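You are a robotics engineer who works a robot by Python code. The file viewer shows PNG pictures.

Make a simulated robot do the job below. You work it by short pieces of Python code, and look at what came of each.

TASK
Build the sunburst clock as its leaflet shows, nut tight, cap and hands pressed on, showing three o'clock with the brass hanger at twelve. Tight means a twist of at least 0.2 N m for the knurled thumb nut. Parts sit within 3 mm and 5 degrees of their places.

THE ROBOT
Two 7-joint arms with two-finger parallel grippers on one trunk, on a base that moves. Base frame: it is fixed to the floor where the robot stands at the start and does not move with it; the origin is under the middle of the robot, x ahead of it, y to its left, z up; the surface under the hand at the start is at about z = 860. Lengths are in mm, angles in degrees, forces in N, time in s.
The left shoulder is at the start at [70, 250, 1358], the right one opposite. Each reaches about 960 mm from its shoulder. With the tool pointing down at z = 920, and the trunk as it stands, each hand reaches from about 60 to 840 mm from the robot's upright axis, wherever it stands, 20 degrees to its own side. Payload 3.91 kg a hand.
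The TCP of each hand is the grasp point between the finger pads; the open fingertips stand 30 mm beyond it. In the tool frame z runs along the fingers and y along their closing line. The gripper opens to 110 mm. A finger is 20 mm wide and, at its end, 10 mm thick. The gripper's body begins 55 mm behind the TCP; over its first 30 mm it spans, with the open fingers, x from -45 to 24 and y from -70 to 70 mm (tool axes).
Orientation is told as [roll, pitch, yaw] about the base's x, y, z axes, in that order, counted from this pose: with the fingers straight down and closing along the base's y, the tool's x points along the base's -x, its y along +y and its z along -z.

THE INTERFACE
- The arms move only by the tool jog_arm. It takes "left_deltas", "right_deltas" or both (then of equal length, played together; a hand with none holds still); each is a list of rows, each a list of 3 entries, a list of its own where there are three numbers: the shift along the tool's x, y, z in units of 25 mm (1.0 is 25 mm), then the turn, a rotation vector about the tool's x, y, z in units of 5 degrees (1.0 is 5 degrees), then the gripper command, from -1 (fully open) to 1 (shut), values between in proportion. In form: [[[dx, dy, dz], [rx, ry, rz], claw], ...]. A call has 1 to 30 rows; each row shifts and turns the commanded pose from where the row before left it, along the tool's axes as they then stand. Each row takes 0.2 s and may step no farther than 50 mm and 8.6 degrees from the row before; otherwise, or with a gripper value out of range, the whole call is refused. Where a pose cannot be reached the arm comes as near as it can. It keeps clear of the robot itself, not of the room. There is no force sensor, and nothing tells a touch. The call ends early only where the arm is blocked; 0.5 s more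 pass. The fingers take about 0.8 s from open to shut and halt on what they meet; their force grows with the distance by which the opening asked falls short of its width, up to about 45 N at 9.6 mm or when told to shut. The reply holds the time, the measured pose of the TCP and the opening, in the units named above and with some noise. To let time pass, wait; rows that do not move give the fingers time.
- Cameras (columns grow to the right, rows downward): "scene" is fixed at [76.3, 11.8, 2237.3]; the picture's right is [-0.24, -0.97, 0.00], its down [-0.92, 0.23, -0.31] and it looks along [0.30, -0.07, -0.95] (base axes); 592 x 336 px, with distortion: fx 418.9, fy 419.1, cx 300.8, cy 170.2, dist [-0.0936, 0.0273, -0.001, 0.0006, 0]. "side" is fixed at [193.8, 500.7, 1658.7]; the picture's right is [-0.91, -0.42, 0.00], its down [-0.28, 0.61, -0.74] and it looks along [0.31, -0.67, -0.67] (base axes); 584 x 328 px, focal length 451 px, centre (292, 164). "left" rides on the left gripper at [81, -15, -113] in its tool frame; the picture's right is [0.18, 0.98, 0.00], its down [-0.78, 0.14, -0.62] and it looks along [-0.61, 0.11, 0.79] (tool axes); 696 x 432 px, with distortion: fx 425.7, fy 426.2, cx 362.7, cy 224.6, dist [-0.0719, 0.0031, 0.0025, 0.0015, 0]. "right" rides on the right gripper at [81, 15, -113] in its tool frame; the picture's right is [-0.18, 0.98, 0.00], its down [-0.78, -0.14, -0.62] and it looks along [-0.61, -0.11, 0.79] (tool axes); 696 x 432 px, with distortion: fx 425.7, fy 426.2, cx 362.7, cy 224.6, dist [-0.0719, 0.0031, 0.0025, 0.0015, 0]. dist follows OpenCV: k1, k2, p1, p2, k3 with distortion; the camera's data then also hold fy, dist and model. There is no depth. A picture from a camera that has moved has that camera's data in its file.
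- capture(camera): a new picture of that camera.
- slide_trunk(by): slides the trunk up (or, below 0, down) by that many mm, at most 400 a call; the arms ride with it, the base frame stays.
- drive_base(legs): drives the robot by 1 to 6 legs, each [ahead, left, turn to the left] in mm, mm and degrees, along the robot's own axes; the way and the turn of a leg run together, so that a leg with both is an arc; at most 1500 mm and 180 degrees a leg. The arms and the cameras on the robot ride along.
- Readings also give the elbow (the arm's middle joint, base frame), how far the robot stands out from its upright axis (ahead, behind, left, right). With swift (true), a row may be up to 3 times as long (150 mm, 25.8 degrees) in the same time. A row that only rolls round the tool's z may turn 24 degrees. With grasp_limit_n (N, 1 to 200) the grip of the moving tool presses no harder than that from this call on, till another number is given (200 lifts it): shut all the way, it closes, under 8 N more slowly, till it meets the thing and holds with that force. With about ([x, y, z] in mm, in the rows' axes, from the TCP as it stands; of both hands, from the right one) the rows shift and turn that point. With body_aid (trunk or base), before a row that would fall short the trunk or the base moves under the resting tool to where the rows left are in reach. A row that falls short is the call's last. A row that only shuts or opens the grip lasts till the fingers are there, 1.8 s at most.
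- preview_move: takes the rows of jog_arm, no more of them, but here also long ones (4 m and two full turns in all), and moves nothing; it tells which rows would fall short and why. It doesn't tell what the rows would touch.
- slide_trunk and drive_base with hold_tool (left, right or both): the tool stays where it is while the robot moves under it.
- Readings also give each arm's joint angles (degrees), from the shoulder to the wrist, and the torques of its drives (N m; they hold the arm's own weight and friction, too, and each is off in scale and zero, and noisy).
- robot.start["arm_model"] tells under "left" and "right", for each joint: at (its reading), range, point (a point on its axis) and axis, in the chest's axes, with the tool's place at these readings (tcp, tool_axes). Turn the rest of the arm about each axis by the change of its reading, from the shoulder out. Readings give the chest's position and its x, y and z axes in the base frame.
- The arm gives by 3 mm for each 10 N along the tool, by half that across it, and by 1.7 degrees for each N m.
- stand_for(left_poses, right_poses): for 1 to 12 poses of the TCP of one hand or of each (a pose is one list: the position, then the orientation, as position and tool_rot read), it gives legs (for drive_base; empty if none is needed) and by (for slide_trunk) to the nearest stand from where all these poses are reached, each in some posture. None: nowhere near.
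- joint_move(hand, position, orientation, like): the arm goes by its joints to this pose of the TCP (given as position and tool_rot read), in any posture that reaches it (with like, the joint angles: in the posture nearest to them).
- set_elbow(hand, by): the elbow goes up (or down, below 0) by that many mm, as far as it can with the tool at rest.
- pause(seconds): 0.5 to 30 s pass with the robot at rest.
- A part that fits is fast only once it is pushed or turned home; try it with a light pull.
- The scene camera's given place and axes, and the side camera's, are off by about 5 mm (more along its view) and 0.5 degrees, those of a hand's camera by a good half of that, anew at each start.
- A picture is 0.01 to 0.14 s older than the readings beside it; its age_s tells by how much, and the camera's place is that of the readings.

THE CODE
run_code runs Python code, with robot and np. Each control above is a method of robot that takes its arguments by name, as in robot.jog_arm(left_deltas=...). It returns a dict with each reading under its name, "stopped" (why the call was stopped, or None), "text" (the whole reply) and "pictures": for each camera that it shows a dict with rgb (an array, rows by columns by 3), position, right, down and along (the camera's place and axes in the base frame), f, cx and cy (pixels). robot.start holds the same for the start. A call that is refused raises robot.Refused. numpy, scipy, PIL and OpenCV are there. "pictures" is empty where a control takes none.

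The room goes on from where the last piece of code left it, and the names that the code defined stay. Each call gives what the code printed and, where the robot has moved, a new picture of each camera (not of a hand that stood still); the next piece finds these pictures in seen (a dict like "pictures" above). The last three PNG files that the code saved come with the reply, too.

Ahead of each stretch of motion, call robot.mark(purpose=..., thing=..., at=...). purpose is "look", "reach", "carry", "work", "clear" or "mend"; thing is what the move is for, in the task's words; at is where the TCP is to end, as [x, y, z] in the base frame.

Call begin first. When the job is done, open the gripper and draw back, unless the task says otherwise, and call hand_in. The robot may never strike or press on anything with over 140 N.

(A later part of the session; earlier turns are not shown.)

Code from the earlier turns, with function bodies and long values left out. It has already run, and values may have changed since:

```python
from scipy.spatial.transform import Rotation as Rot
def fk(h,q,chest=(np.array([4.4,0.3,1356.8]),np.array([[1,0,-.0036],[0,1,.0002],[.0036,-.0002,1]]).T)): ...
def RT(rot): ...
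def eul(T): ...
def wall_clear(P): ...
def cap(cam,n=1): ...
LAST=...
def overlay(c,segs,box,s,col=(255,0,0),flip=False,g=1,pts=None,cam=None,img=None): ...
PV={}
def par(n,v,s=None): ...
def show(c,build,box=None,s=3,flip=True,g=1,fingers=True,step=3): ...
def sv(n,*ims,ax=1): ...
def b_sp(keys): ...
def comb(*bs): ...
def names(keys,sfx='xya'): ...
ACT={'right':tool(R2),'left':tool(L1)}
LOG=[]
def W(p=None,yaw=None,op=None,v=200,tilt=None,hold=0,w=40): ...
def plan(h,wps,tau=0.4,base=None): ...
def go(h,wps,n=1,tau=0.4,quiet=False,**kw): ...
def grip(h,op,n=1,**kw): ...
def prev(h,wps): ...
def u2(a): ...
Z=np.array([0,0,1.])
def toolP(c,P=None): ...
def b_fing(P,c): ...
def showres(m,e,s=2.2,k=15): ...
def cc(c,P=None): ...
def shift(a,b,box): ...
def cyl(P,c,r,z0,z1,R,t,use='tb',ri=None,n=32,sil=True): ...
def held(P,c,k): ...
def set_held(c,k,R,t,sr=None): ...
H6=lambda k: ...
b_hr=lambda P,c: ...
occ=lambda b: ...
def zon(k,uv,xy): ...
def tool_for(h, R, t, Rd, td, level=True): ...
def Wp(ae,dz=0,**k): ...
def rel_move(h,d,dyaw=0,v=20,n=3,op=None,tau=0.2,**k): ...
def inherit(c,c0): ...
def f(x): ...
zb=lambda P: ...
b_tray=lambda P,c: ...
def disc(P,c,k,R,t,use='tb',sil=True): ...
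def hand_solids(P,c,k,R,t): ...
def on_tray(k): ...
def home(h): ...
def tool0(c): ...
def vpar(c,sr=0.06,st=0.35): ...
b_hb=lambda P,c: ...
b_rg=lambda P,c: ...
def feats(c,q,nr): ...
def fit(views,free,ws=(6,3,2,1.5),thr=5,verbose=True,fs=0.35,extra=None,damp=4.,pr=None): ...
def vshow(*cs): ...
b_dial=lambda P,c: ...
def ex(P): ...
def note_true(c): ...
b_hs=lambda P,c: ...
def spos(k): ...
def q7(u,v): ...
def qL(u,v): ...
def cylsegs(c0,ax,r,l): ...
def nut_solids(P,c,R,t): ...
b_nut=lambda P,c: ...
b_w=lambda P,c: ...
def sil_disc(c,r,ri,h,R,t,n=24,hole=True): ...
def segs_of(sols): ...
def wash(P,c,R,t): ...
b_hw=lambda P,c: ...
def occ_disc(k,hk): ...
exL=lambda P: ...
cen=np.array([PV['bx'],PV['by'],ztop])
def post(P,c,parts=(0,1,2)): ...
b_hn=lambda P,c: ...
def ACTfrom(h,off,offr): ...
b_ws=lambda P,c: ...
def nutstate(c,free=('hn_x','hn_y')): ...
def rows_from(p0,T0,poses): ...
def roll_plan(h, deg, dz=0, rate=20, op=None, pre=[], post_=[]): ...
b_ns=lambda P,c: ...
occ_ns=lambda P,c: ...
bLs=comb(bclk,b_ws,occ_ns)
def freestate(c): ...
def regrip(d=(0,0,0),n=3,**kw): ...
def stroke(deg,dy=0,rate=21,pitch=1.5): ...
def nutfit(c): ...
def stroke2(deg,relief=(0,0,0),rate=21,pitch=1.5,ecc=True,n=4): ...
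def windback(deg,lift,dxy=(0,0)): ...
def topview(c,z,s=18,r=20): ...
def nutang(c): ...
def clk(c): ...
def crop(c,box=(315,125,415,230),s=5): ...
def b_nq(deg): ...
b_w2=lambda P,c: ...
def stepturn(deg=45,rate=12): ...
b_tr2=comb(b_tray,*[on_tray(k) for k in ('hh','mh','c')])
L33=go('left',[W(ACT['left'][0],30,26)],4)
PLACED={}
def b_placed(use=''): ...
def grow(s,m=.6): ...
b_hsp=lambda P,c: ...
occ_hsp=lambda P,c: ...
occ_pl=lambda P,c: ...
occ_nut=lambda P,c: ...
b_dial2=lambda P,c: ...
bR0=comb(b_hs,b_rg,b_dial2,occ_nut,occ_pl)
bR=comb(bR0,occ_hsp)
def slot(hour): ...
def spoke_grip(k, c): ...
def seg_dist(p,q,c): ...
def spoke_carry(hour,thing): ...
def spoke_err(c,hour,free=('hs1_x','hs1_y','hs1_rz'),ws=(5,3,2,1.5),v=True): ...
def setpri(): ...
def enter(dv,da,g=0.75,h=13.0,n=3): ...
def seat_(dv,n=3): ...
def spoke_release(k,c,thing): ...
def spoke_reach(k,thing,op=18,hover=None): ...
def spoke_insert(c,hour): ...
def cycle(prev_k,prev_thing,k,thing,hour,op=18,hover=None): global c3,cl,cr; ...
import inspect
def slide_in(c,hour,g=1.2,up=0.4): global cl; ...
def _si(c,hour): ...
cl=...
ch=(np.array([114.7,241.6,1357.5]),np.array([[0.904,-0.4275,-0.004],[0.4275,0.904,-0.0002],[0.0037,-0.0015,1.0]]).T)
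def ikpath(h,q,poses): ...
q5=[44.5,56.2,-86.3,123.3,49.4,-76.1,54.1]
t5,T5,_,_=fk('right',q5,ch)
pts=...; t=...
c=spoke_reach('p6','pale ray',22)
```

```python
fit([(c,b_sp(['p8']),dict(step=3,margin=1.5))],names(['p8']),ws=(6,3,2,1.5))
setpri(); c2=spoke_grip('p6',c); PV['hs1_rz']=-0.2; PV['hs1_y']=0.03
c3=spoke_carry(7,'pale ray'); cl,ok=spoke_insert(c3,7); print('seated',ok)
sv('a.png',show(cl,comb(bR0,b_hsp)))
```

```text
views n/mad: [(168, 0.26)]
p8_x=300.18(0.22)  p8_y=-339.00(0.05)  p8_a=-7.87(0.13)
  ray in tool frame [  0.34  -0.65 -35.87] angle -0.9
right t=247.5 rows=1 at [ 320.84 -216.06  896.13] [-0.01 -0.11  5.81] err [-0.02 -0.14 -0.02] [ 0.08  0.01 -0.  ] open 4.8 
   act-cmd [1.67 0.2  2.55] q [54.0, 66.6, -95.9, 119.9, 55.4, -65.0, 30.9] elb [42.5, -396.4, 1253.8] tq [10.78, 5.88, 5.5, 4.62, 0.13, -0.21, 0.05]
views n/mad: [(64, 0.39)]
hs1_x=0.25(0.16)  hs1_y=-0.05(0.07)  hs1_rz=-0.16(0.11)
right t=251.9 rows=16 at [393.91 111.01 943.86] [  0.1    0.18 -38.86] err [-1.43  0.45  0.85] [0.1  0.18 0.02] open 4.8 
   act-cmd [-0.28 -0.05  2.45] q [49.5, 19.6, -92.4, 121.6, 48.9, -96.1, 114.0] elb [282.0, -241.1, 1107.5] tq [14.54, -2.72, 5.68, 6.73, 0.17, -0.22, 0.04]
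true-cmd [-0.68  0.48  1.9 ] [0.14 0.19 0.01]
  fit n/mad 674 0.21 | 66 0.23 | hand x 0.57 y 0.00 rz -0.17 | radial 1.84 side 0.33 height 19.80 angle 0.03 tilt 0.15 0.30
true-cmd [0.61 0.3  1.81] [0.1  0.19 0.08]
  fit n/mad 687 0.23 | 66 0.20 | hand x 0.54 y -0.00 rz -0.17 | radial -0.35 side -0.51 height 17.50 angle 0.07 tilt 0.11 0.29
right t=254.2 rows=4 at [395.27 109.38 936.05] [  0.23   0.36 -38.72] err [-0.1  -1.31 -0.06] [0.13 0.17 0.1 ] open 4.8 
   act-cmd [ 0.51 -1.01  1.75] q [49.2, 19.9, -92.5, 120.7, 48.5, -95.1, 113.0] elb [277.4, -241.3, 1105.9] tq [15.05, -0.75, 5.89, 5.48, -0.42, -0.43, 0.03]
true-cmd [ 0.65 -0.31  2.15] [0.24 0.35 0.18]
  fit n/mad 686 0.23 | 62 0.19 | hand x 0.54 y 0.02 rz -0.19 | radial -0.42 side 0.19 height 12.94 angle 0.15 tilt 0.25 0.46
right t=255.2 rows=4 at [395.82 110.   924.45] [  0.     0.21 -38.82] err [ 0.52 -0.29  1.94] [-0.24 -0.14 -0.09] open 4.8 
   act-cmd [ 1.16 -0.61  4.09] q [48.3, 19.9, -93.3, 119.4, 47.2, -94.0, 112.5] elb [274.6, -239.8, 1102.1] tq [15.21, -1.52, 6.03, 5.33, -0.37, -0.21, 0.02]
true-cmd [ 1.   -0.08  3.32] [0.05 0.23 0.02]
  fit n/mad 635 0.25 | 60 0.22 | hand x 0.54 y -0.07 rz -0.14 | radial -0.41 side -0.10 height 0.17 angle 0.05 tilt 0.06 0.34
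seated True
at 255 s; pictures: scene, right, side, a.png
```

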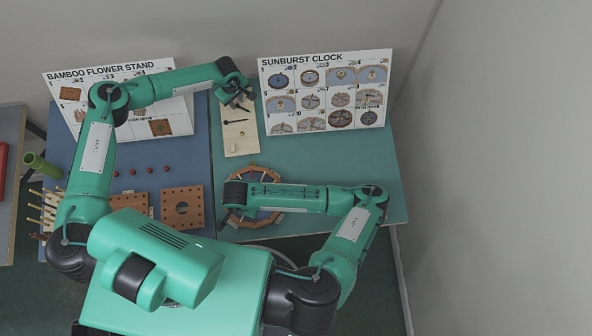

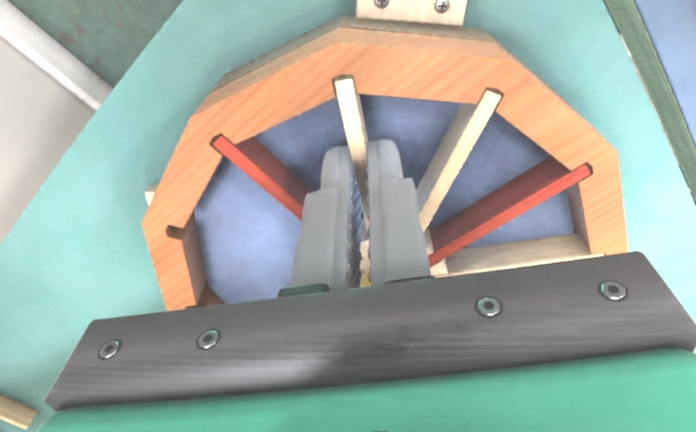

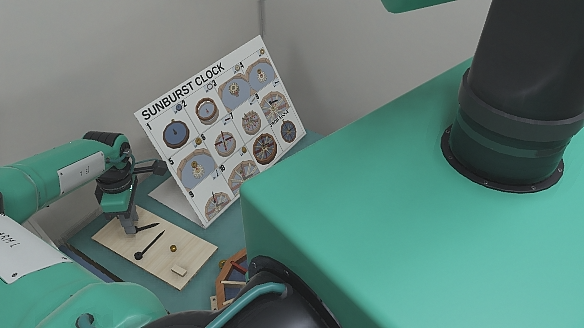

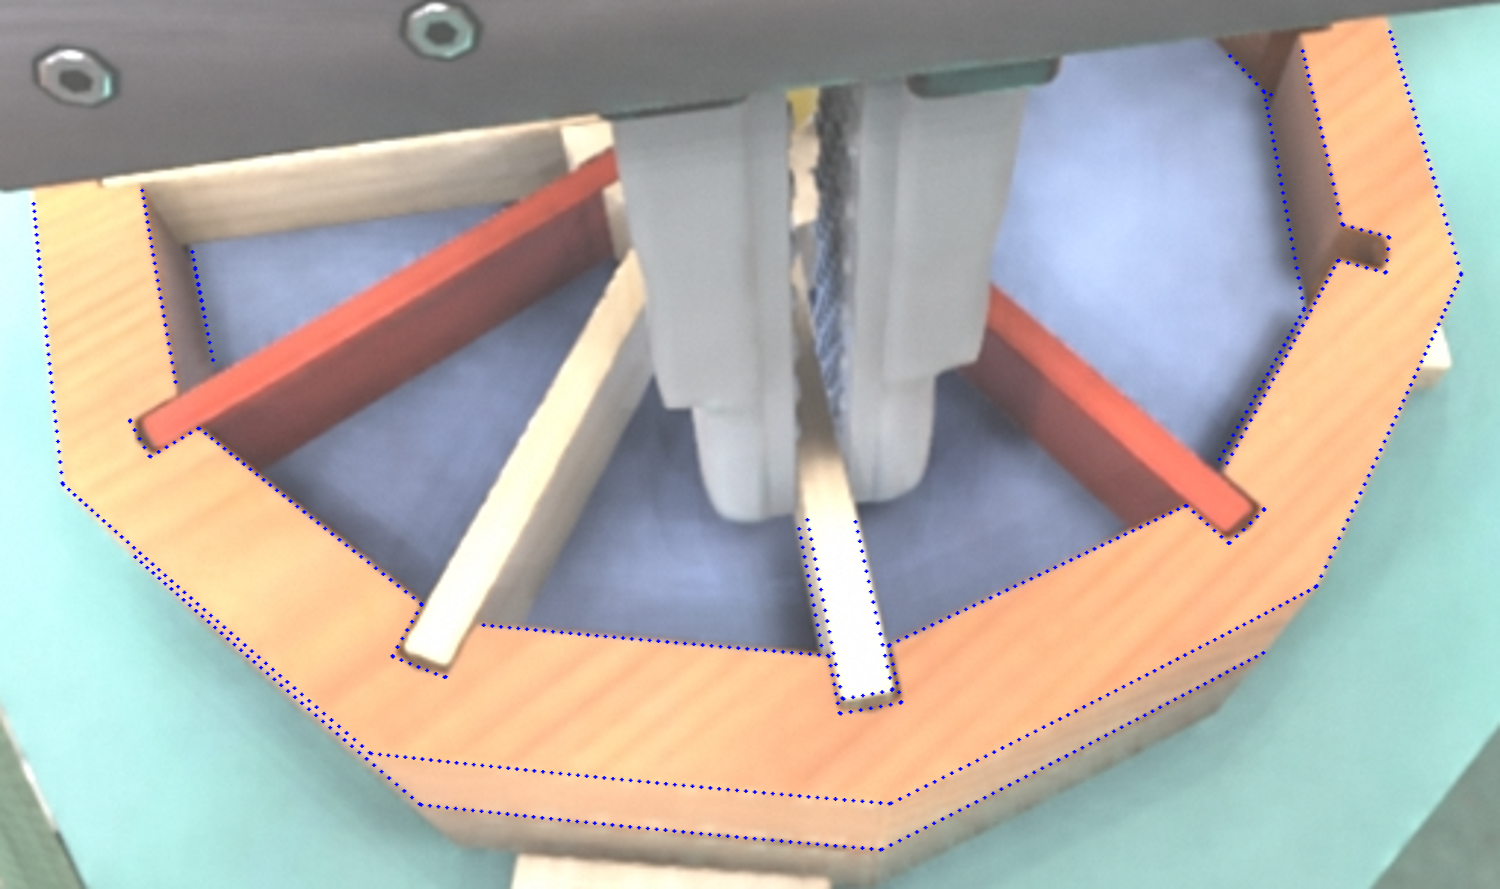

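```python
OFFC=np.array([1.0,-0.4,1.7]); OFFP=np.array([1.0,-0.2,1.3])
ok=cycle('p6','pale ray','p7','pale ray',5,op=18)
```

```text
right t=260.6 rows=15 at [ 311.78 -263.57  893.93] [-0.05  0.14 -8.41] err [-2.    0.21 -0.36] [-0.05  0.14 -0.22] open 17.9 
   act-cmd [-1.    0.01  0.94] q [55.0, 70.7, -95.8, 116.2, 59.5, -61.8, 37.2] elb [20.2, -398.6, 1270.4] tq [11.55, 6.55, 5.69, 4.56, 0.0, -0.33, 0.08]
  ray in tool frame [  1.14   0.34 -33.64] angle 0.4
right t=261.2 rows=1 at [ 312.79 -263.82  893.37] [ 0.02  0.07 -8.46] err [ 1.01 -0.25 -0.56] [ 0.06 -0.07 -0.05] open 4.8 
   act-cmd [ 0.01 -0.24  0.38] q [55.0, 70.6, -95.7, 116.1, 59.6, -61.8, 37.1] elb [19.8, -397.9, 1269.7] tq [10.32, 6.29, 5.57, 5.01, 0.01, -0.16, -0.01]
views n/mad: [(60, 0.2)]
hs1_x=0.79(0.15)  hs1_y=-0.08(0.07)  hs1_rz=-0.13(0.11)
right t=264.9 rows=14 at [386.41  52.98 941.39] [-0.   -0.19 21.07] err [ 0.74 -0.56  0.62] [-0.   -0.19 -0.2 ] open 4.8 
   act-cmd [ 1.74 -0.96  2.32] q [57.3, 28.3, -98.7, 125.0, 52.1, -87.7, 53.3] elb [266.3, -296.8, 1158.3] tq [15.0, -0.56, 5.26, 6.27, 0.01, -0.17, -0.01]
true-cmd [ 1.28 -0.84  2.33] [-0.02 -0.2  -0.25]
  fit n/mad 684 0.24 | 60 0.41 | hand x 1.04 y -0.01 rz -0.17 | radial -0.47 side 0.56 height 20.13 angle -0.23 tilt -0.03 -0.27
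right t=266.4 rows=6 at [385.19  52.74 932.25] [ 0.08 -0.17 21.12] err [-0.31 -0.61 -1.62] [0.1  0.03 0.1 ] open 4.8 
   act-cmd [ 0.97 -1.46  0.71] q [57.2, 28.2, -100.0, 124.0, 51.4, -86.2, 53.2] elb [268.3, -295.6, 1160.4] tq [15.33, -0.46, 5.79, 5.16, -0.2, -0.67, 0.13]
true-cmd [ 1.4  -0.61  1.39] [ 0.08 -0.2  -0.14]
  fit n/mad 667 0.18 | 57 0.28 | hand x 1.04 y -0.04 rz -0.15 | radial -0.34 side -0.03 height 11.66 angle -0.09 tilt 0.07 -0.27
right t=267.4 rows=4 at [385.76  53.26 922.17] [ 0.05 -0.18 21.12] err [ 0.3  -0.24  1.9 ] [-0.03  0.01 -0.02] open 4.8 
   act-cmd [ 1.7  -0.85  3.29] q [56.4, 28.1, -100.6, 123.0, 50.2, -85.4, 52.8] elb [262.4, -293.2, 1154.4] tq [15.27, 0.02, 5.36, 5.74, -0.05, -0.57, 0.06]
true-cmd [ 1.8  -0.49  3.33] [ 0.01 -0.19 -0.16]
  fit n/mad 666 0.21 | 53 0.34 | hand x 1.04 y -0.05 rz -0.15 | radial -0.58 side 0.07 height 0.94 angle -0.11 tilt -0.01 -0.26
seated True
at 267 s; pictures: scene, right, side, a.png
```

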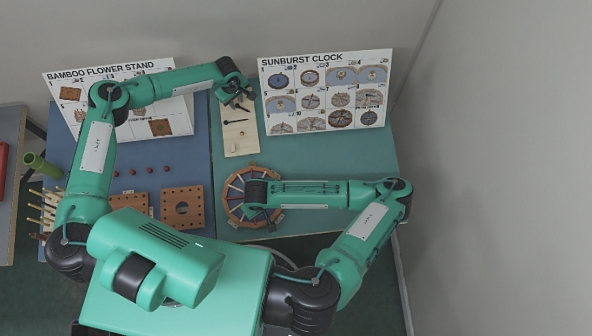

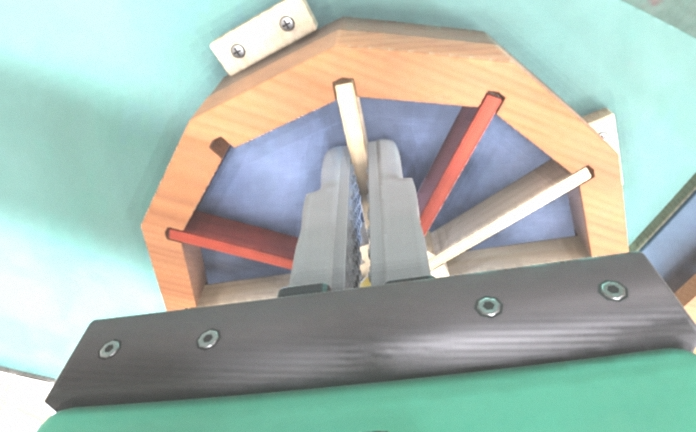

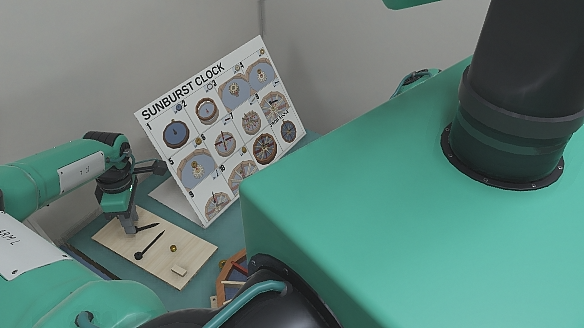

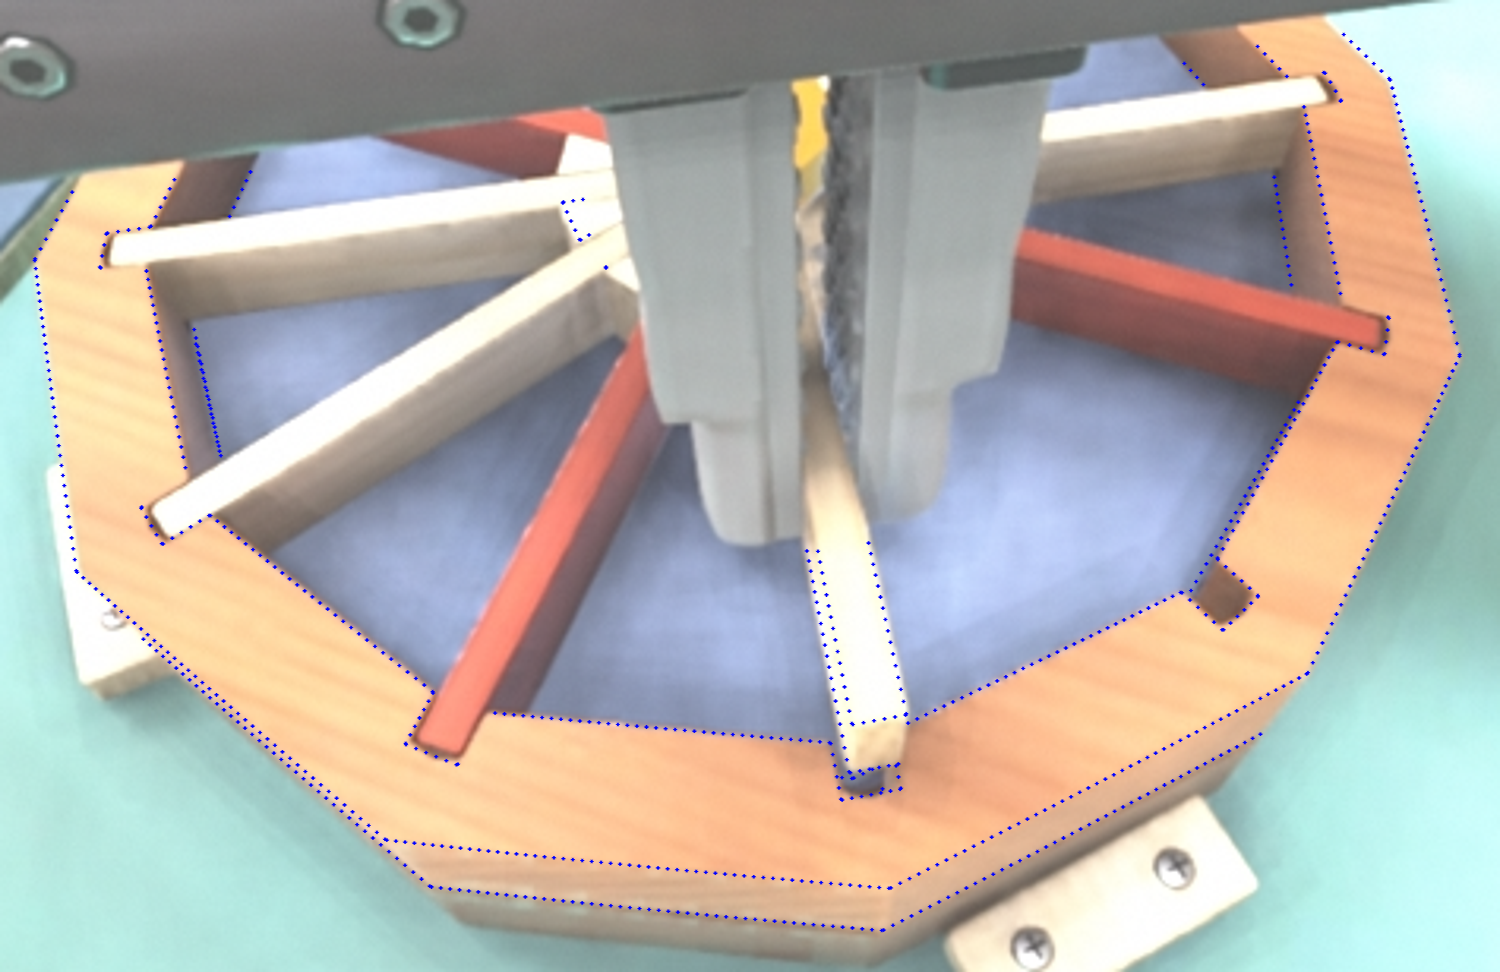

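```python
OFFP=np.array([0.5,-0.1,1.2])
ok=cycle('p7','pale ray','p8','pale ray',4,op=18)
```

```text
right t=272.9 rows=16 at [ 301.2  -340.39  894.63] [ 0.14  0.01 -7.93] err [ 1.02 -1.39  0.34] [ 0.14  0.01 -0.26] open 17.6 
   act-cmd [ 1.52 -1.49  1.54] q [54.4, 75.2, -92.9, 108.3, 67.1, -58.1, 22.6] elb [-10.4, -400.0, 1291.1] tq [10.95, 7.65, 6.76, 3.47, 0.05, -0.38, 0.03]
  ray in tool frame [ -1.5    1.81 -34.35] angle -0.11
right t=273.5 rows=1 at [ 301.7  -341.31  893.88] [ 0.19  0.08 -7.99] err [ 0.5  -0.92 -0.74] [ 0.06  0.07 -0.06] open 4.6 
   act-cmd [ 2.02 -2.41  0.8 ] q [54.4, 75.1, -92.9, 108.1, 67.3, -58.1, 22.4] elb [-8.6, -398.6, 1290.2] tq [10.96, 6.96, 6.38, 3.27, 0.02, -0.25, 0.1]
views n/mad: [(66, 0.23)]
hs1_x=-1.72(0.17)  hs1_y=-0.02(0.06)  hs1_rz=-0.18(0.11)
right t=277.6 rows=17 at [406.81  30.96 941.47] [ 0.12 -0.24 51.19] err [ 1.96 -0.16 -0.01] [ 0.12 -0.24 -0.14] open 4.6 
   act-cmd [ 2.96 -0.56  1.69] q [61.7, 29.9, -100.6, 122.6, 55.6, -83.4, 20.5] elb [272.0, -312.6, 1185.5] tq [16.7, -0.09, 6.21, 6.03, 0.05, -0.3, 0.04]
true-cmd [ 2.89 -0.17  1.79] [ 0.09 -0.26 -0.18]
  fit n/mad 717 0.22 | 58 0.25 | hand x -1.54 y 0.02 rz -0.19 | radial -1.71 side 1.28 height 19.58 angle -0.17 tilt -0.10 -0.34
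true-cmd [1.97 0.24 2.11] [ 0.06 -0.23 -0.34]
  fit n/mad 721 0.21 | 65 0.27 | hand x -1.77 y 0.00 rz -0.18 | radial -0.17 side -0.42 height 17.93 angle -0.16 tilt -0.13 -0.32
right t=279.6 rows=4 at [404.06  30.8  934.57] [ 0.13 -0.19 51.13] err [-0.66 -0.36 -0.01] [ 0.07  0.04 -0.02] open 4.6 
   act-cmd [ 1.31 -0.12  2.1 ] q [61.1, 30.0, -101.0, 122.3, 54.7, -83.0, 20.5] elb [268.4, -313.7, 1181.2] tq [16.13, -0.96, 5.37, 5.89, 0.04, -0.28, 0.0]
true-cmd [1.88 0.03 2.48] [ 0.1  -0.22 -0.36]
  fit n/mad 678 0.22 | 66 0.27 | hand x -1.77 y -0.01 rz -0.17 | radial 0.18 side -0.08 height 12.97 angle -0.17 tilt -0.10 -0.30
right t=280.6 rows=4 at [404.43  30.57 921.68] [ 0.2  -0.17 51.27] err [-0.28 -0.42  0.7 ] [0.1  0.05 0.15] open 4.6 
   act-cmd [ 1.59 -0.4   3.17] q [60.1, 30.1, -101.6, 120.9, 53.7, -81.8, 19.7] elb [267.0, -309.7, 1176.9] tq [16.99, 1.11, 5.57, 4.51, -0.15, -0.96, 0.02]
true-cmd [ 1.83 -0.43  3.78] [ 0.15 -0.19 -0.24]
  fit n/mad 650 0.22 | 59 0.31 | hand x -1.77 y -0.01 rz -0.17 | radial 0.49 side 0.19 height 0.31 angle -0.04 tilt -0.04 -0.27
seated True
at 281 s; pictures: scene, right, side, a.png
```

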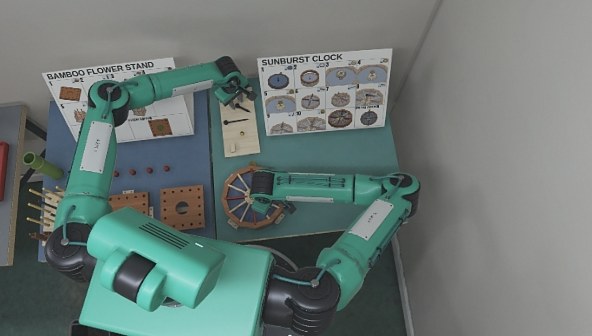

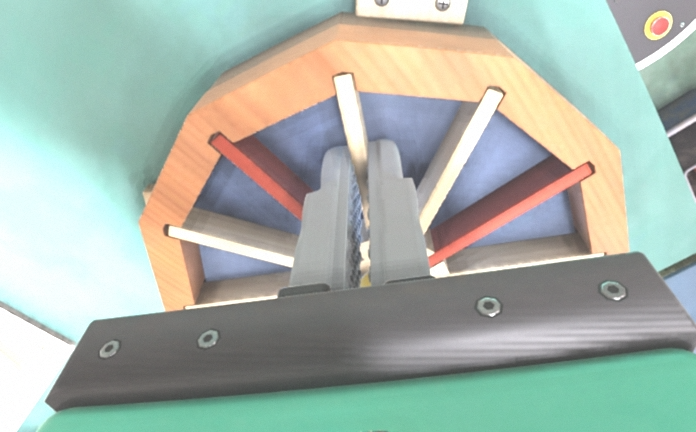

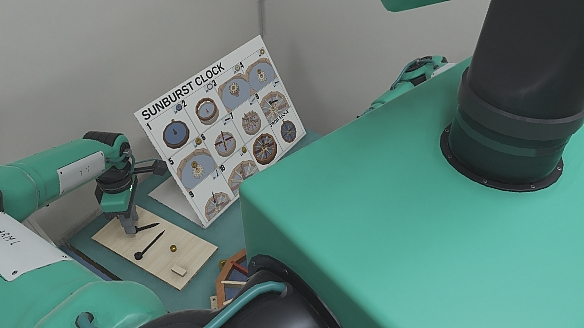

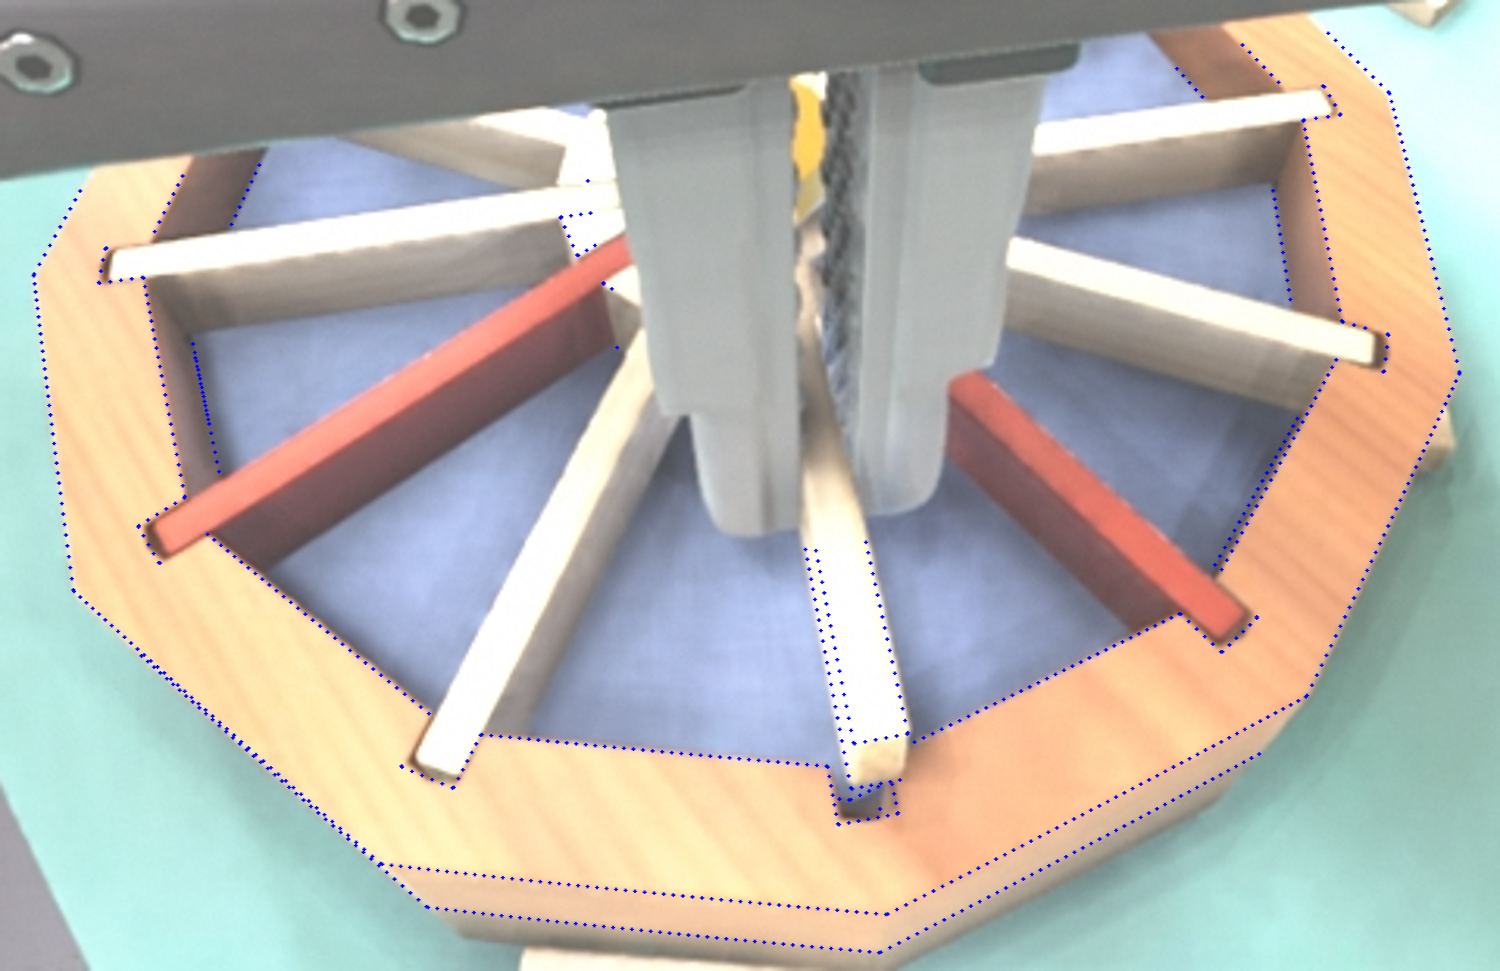

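```python
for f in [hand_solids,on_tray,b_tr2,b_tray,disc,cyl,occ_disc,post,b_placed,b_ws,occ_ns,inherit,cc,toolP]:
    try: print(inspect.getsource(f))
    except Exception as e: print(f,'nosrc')
print(inspect.getclosurevars(bLs).nonlocals, inspect.getclosurevars(bR).nonlocals, inspect.getclosurevars(bR0).nonlocals)
print({k:round(float(v),2) for k,v in PV.items() if k.startswith(('hh','mh','cp','cap','z_','r_','ns','nut','ws','zb','tr','left','right','hr','mn'))})
print(H6)
```

```text
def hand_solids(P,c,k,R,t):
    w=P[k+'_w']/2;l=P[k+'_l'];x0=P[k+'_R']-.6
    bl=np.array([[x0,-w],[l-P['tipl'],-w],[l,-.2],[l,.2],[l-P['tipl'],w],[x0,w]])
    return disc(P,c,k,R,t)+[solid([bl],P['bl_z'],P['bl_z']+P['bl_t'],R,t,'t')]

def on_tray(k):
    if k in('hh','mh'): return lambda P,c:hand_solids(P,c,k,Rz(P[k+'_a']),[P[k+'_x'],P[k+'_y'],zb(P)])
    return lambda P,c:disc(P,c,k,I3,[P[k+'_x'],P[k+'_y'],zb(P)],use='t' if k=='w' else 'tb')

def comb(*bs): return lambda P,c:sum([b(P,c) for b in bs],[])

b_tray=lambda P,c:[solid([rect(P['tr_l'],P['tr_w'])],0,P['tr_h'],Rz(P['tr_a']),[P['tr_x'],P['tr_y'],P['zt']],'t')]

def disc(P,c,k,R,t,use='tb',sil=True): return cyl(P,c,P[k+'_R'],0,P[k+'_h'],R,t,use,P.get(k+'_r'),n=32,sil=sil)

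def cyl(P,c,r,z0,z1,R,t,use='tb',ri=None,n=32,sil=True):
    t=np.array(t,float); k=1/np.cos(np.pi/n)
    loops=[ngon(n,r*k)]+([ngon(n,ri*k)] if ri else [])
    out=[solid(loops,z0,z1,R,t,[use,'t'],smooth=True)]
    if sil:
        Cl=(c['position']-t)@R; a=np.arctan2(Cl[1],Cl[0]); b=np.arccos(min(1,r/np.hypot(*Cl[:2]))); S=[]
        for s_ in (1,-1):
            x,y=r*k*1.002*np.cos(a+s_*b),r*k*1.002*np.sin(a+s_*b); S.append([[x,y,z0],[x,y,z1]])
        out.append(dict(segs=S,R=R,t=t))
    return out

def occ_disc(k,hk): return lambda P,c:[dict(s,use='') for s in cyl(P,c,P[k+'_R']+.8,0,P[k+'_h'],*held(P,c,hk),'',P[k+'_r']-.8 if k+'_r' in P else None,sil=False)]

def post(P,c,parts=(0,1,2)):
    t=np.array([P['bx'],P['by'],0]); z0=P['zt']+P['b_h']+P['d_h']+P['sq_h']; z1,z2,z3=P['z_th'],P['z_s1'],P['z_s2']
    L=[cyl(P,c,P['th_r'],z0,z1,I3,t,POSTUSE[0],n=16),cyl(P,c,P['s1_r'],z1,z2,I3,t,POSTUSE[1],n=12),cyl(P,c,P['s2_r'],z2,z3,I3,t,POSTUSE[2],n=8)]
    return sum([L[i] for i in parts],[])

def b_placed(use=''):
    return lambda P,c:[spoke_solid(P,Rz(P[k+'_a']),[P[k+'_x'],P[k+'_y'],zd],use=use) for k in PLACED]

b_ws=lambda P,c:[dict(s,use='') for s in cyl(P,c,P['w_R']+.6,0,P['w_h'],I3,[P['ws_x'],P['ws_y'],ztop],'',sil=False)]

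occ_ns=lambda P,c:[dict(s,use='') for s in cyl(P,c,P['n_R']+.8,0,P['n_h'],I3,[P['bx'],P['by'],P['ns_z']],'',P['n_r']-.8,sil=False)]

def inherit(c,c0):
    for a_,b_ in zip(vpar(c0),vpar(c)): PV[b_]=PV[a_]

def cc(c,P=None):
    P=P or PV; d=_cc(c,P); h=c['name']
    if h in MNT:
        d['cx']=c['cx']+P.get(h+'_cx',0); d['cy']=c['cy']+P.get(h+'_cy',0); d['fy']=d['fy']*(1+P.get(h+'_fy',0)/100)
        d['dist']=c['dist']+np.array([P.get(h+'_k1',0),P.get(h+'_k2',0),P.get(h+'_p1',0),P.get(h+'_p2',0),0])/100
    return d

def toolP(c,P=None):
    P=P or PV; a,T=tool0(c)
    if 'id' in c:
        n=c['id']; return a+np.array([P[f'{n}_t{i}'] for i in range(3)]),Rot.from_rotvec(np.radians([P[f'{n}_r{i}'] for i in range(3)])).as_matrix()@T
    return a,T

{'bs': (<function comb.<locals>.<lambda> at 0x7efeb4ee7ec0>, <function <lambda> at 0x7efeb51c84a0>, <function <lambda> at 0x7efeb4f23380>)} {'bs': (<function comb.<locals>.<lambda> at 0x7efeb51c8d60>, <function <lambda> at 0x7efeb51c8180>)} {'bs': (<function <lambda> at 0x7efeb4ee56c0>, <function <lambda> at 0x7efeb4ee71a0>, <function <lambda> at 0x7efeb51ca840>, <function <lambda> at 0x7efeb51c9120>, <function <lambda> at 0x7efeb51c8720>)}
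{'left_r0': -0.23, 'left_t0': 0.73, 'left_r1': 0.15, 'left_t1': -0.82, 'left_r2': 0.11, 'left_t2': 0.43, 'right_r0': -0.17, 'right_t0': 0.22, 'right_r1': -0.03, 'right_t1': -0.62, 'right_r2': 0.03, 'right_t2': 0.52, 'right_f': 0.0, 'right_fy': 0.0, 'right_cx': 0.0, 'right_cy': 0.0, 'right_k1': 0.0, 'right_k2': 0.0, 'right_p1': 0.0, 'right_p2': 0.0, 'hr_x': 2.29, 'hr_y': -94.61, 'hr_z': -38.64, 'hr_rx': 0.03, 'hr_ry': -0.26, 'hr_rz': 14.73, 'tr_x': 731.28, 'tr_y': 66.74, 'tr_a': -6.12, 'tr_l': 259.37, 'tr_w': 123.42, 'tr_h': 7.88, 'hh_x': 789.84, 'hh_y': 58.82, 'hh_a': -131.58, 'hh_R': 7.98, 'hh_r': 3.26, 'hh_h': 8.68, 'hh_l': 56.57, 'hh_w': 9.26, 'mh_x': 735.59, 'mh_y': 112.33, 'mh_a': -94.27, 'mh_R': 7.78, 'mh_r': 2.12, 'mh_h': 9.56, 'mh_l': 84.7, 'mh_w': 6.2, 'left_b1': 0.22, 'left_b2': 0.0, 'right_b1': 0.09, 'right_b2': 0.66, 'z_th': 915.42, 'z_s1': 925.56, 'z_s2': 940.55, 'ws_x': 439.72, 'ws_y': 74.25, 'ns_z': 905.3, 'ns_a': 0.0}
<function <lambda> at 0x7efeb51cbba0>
at 281 s; pictures: none, as the robot has not moved
```

```python
cL=cap('left',6); inherit(cL,L33)
print(cL['tcp'],cL['rot'],L33['tcp'],toolP(cL)[0],toolP(L33)[0],cL['position']-L33['position'])
sv('a.png',show(cL,b_tr2))
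az=-122.; pk=np.r_[cen[:2],0]+182*u2(az)+15*u2(az+90)*1; pk[2]=1002; print(pk)
a=ACT['right'][0]
print(prev('right',[W(a+20*Z),W(np.r_[(a+25*u2(az))[:2],975]),W(pk,az+180,tilt=(0,-33))]))
q=LAST['right_joint angles']; t0,T0,_,_=fk('right',q,ch)
o=ikpath('right',q,[(t0+(pk-t0)*s,RT([0,-33*s,51+7*s])) for s in np.linspace(0,1,12)]); print(o[-1][0],o[-1][1][[3,5]],wall_clear(o[-1][1][3]))
```

```text
[788.9  59.5 917.1] [ 0.2 -0.1 30.4] [790.   58.1 915.8] [789.4   59.41 917.2 ] [789.55  58.2  916.49] [0.7 1.1 0.1]
[ 356.33  -88.22 1002.  ]
every row is in reach
[ 62.83  69.47 -98.6  132.56  70.84 -40.92 -21.43] [[  35.99 -404.16 1282.81]
 [ 301.5  -176.01 1161.33]] [141.68]
at 281 s; pictures: scene, side, a.png
```

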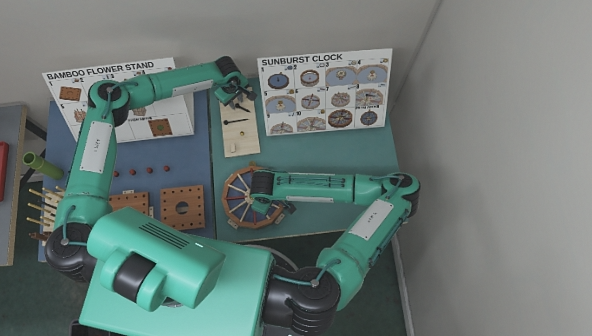

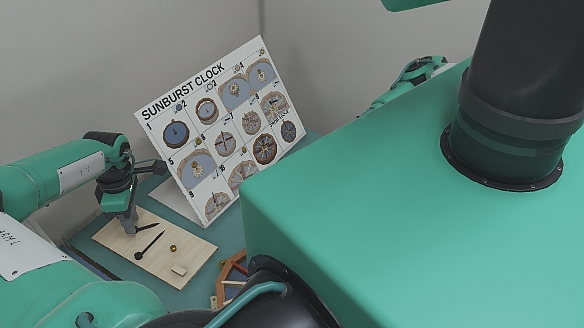

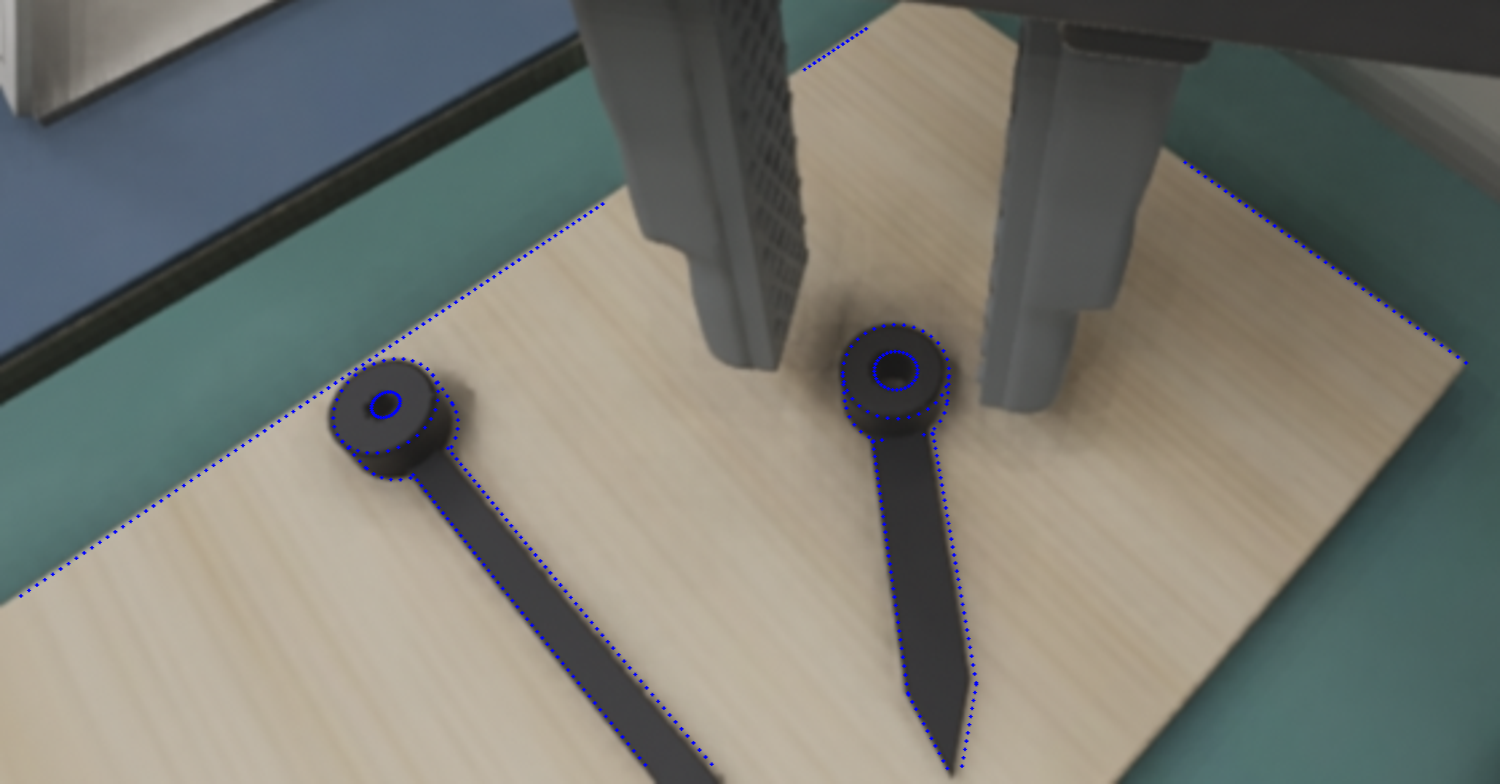

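```python
k='p8'; R,t=held(PV,cl,'hs1'); par(k+'_x',t[0]);par(k+'_y',t[1]);par(k+'_a',Rot.from_matrix(R).as_euler('xyz',degrees=True)[2]); PLACED[k]=1
ACTfrom('right',OFFC,[0.2,-0.1,-0.1]); a=ACT['right'][0]
robot.mark(purpose='clear',thing='pale ray',at=pk.tolist())
cR=go('right',[W(a+1.0*Z,op=14,hold=.35),W(a+22*Z,v=60),W(np.r_[(a+18*u2(az))[:2],970],v=120),W(pk,az+180,80,v=160,tilt=(0,-33),w=35)],6,tau=.3)
vpar(cR); M,es=fit([(cR,bR,dict(step=3))],vpar(cR),ws=(6,3,2,1.5))
sv('a.png',show(cR,comb(bR,lambda P,c:post(P,c))))
```

```text
right t=284.6 rows=12 at [ 355.86  -87.71 1002.49] [  0.13 -32.89  57.84] err [-0.47  0.52  0.49] [ 0.13  0.11 -0.16] open 79.4 
   act-cmd [0.53 0.12 2.19] q [60.6, 69.8, -96.1, 133.4, 69.7, -42.0, -20.6] elb [33.6, -401.9, 1281.6] tq [9.97, 3.49, 6.09, 5.69, 0.11, 0.4, 0.08]
views n/mad: [(427, 0.2)]
v132_r0=-0.04(0.04)  v132_r1=-0.04(0.05)  v132_r2=-0.08(0.05)  v132_t0=0.91(0.19)  v132_t1=-0.20(0.19)  v132_t2=0.22(0.20)
at 285 s; pictures: scene, right, side, a.png
```

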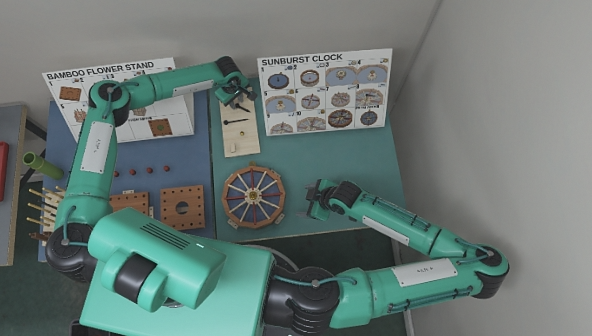

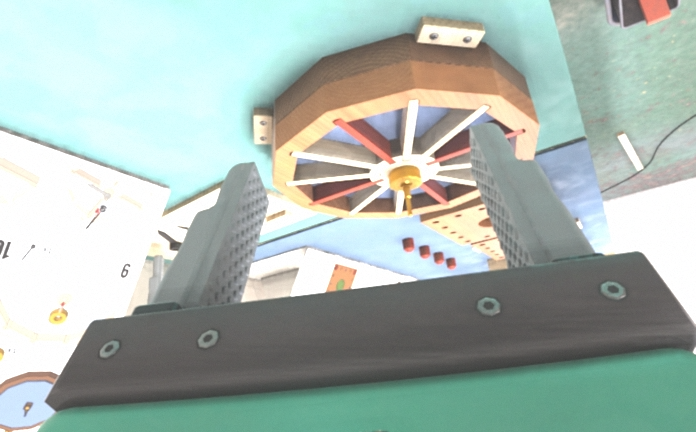

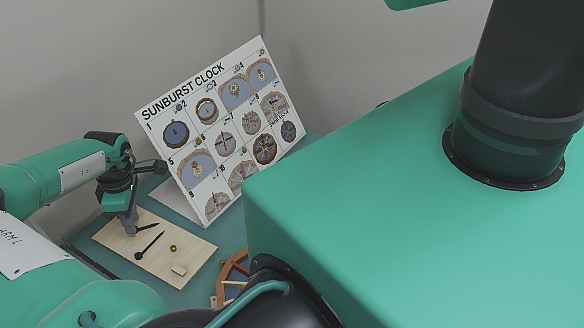

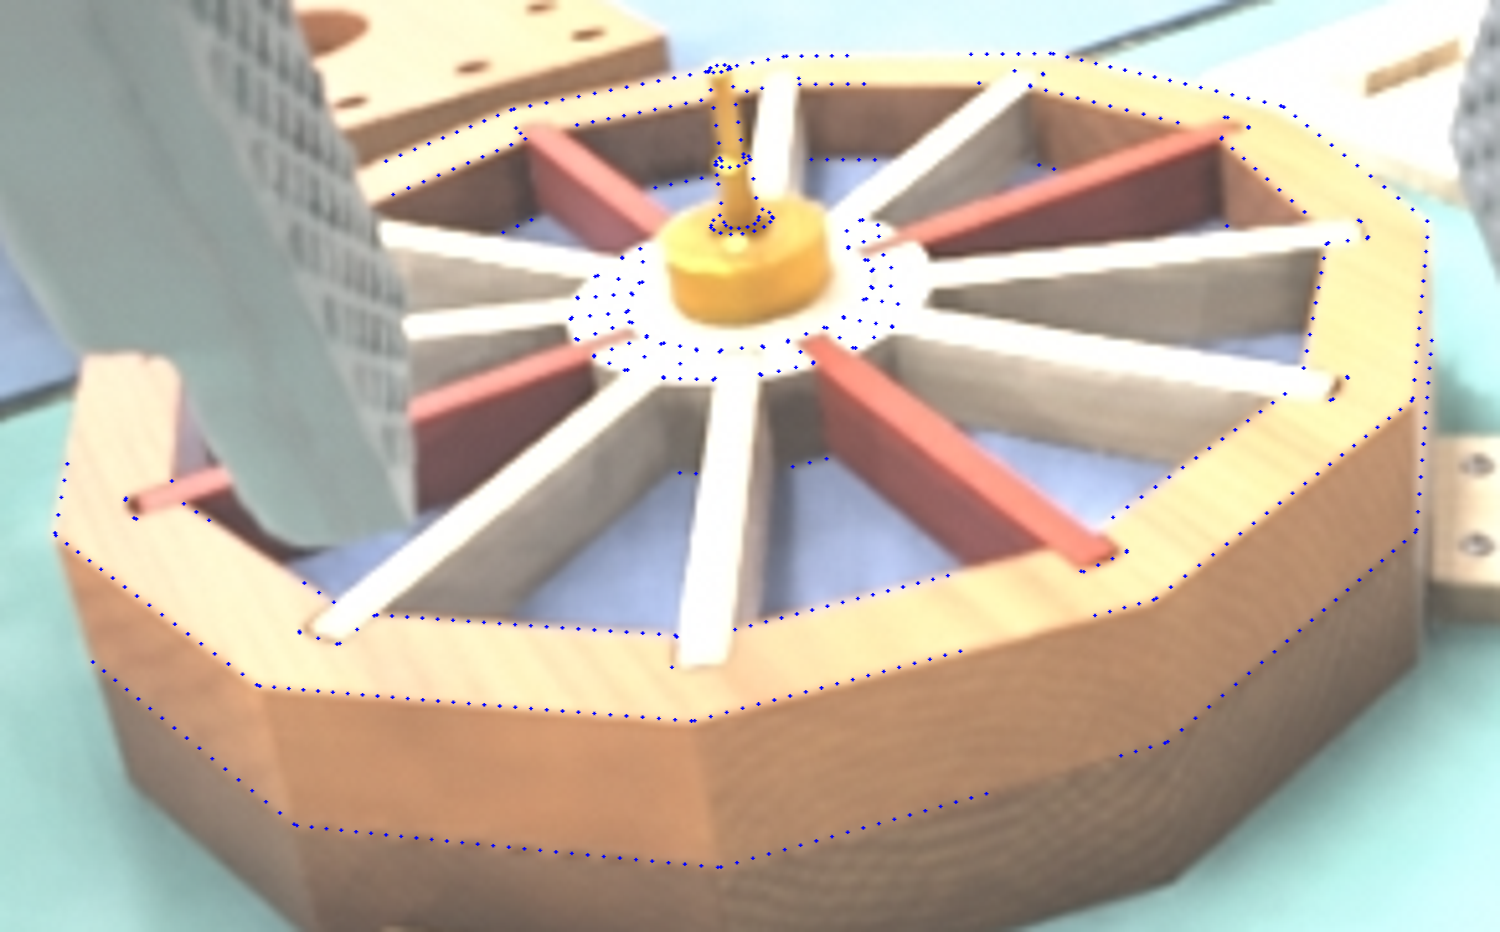

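```python
def capR(n=8):
    c=cap('right',n)
    for k_ in ('position','right','down','along','tcp','rot','open'): c[k_]=cR[k_]
    c.pop('_tool2',None); inherit(c,cR); return c
R0=capR(16)
sv('a.png',overlay(R0,[],(380,160,435,225),16,flip=True))
sv('b.png',show(R0,lambda P,c:post(P,c),box=(380,160,435,225),s=16,step=1))
print({k:round(PV[k],2) for k in('th_r','s1_r','s2_r','n_h','n_R','cp_R','cp_h','c_R','c_h','c_x','c_y','bl_z','bl_t') if k in PV})
```

```text
{'th_r': 4.69, 's1_r': 2.59, 's2_r': 1.55, 'n_h': 9.06, 'n_R': 13.5, 'c_R': 6.06, 'c_h': 9.75, 'c_x': 679.36, 'c_y': 65.3, 'bl_z': 0, 'bl_t': 0.97}
at 285 s; pictures: a.png, b.png
```

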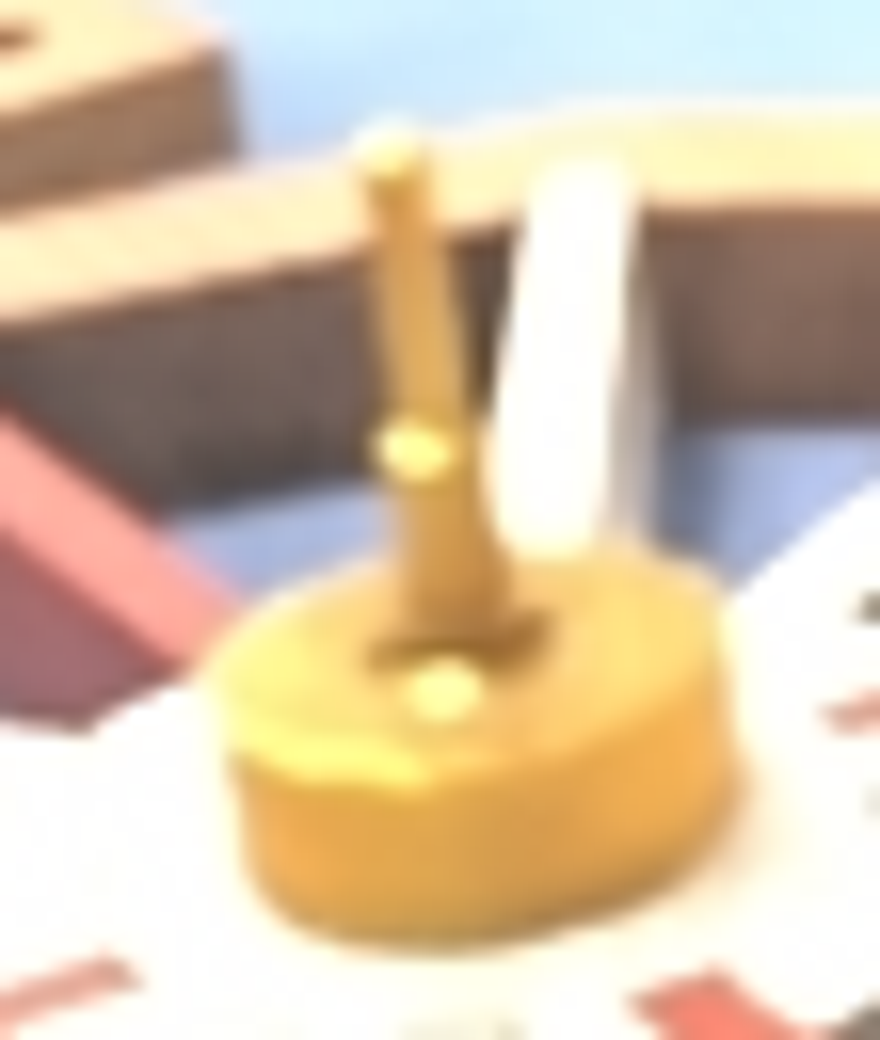

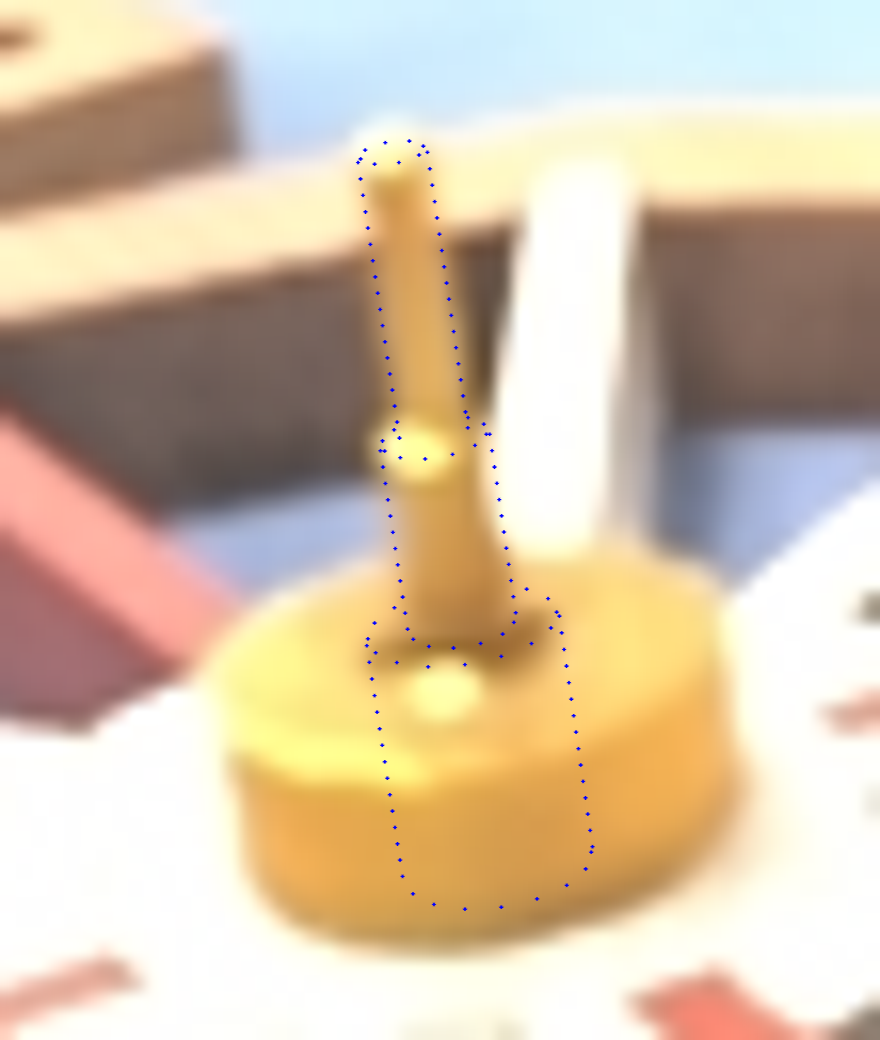

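```python
ACT['left']=toolP(L33); g=np.array([PV['hh_x'],PV['hh_y'],900.2])
robot.mark(purpose='reach',thing='hour hand',at=g.tolist())
a=ACT['left'][0]
L40=go('left',[W(np.r_[a[:2]+.7*(g-a)[:2],g[2]],op=24,v=35)],6,tau=.3)
vpar(L40); M,es=fit([(L40,b_tr2,dict(step=3))],vpar(L40),ws=(5,3,2,1.5)); note_true(L40); print(toolP(L40)[0],eul(toolP(L40)[1]))
sv('a.png',show(L40,b_tr2))
```

```text
left t=285.8 rows=4 at [789.84  58.47 900.94] [ 0.06  0.22 30.06] err [ 0.09 -0.16  0.74] [-0.25  0.29 -0.24] open 25.0 
   act-cmd [-1.3  -0.28  1.46] q [77.3, 16.5, -111.3, 60.4, -88.5, 62.3, -78.8] elb [664.0, 366.0, 1265.2] tq [27.31, -1.01, 10.29, -3.83, 0.02, -0.14, 0.27]
views n/mad: [(477, 0.15)]
v134_r0=0.03(0.05)  v134_r1=0.05(0.05)  v134_r2=-0.09(0.04)  v134_t0=0.19(0.04)  v134_t1=-0.07(0.08)  v134_t2=0.01(0.08)
true-cmd [-1.11 -0.35  1.47] [ 0.11  0.25 -0.12]
[790.03  58.4  900.95] [ 0.11  0.25 29.97]
at 286 s; pictures: scene, left, side, a.png
```

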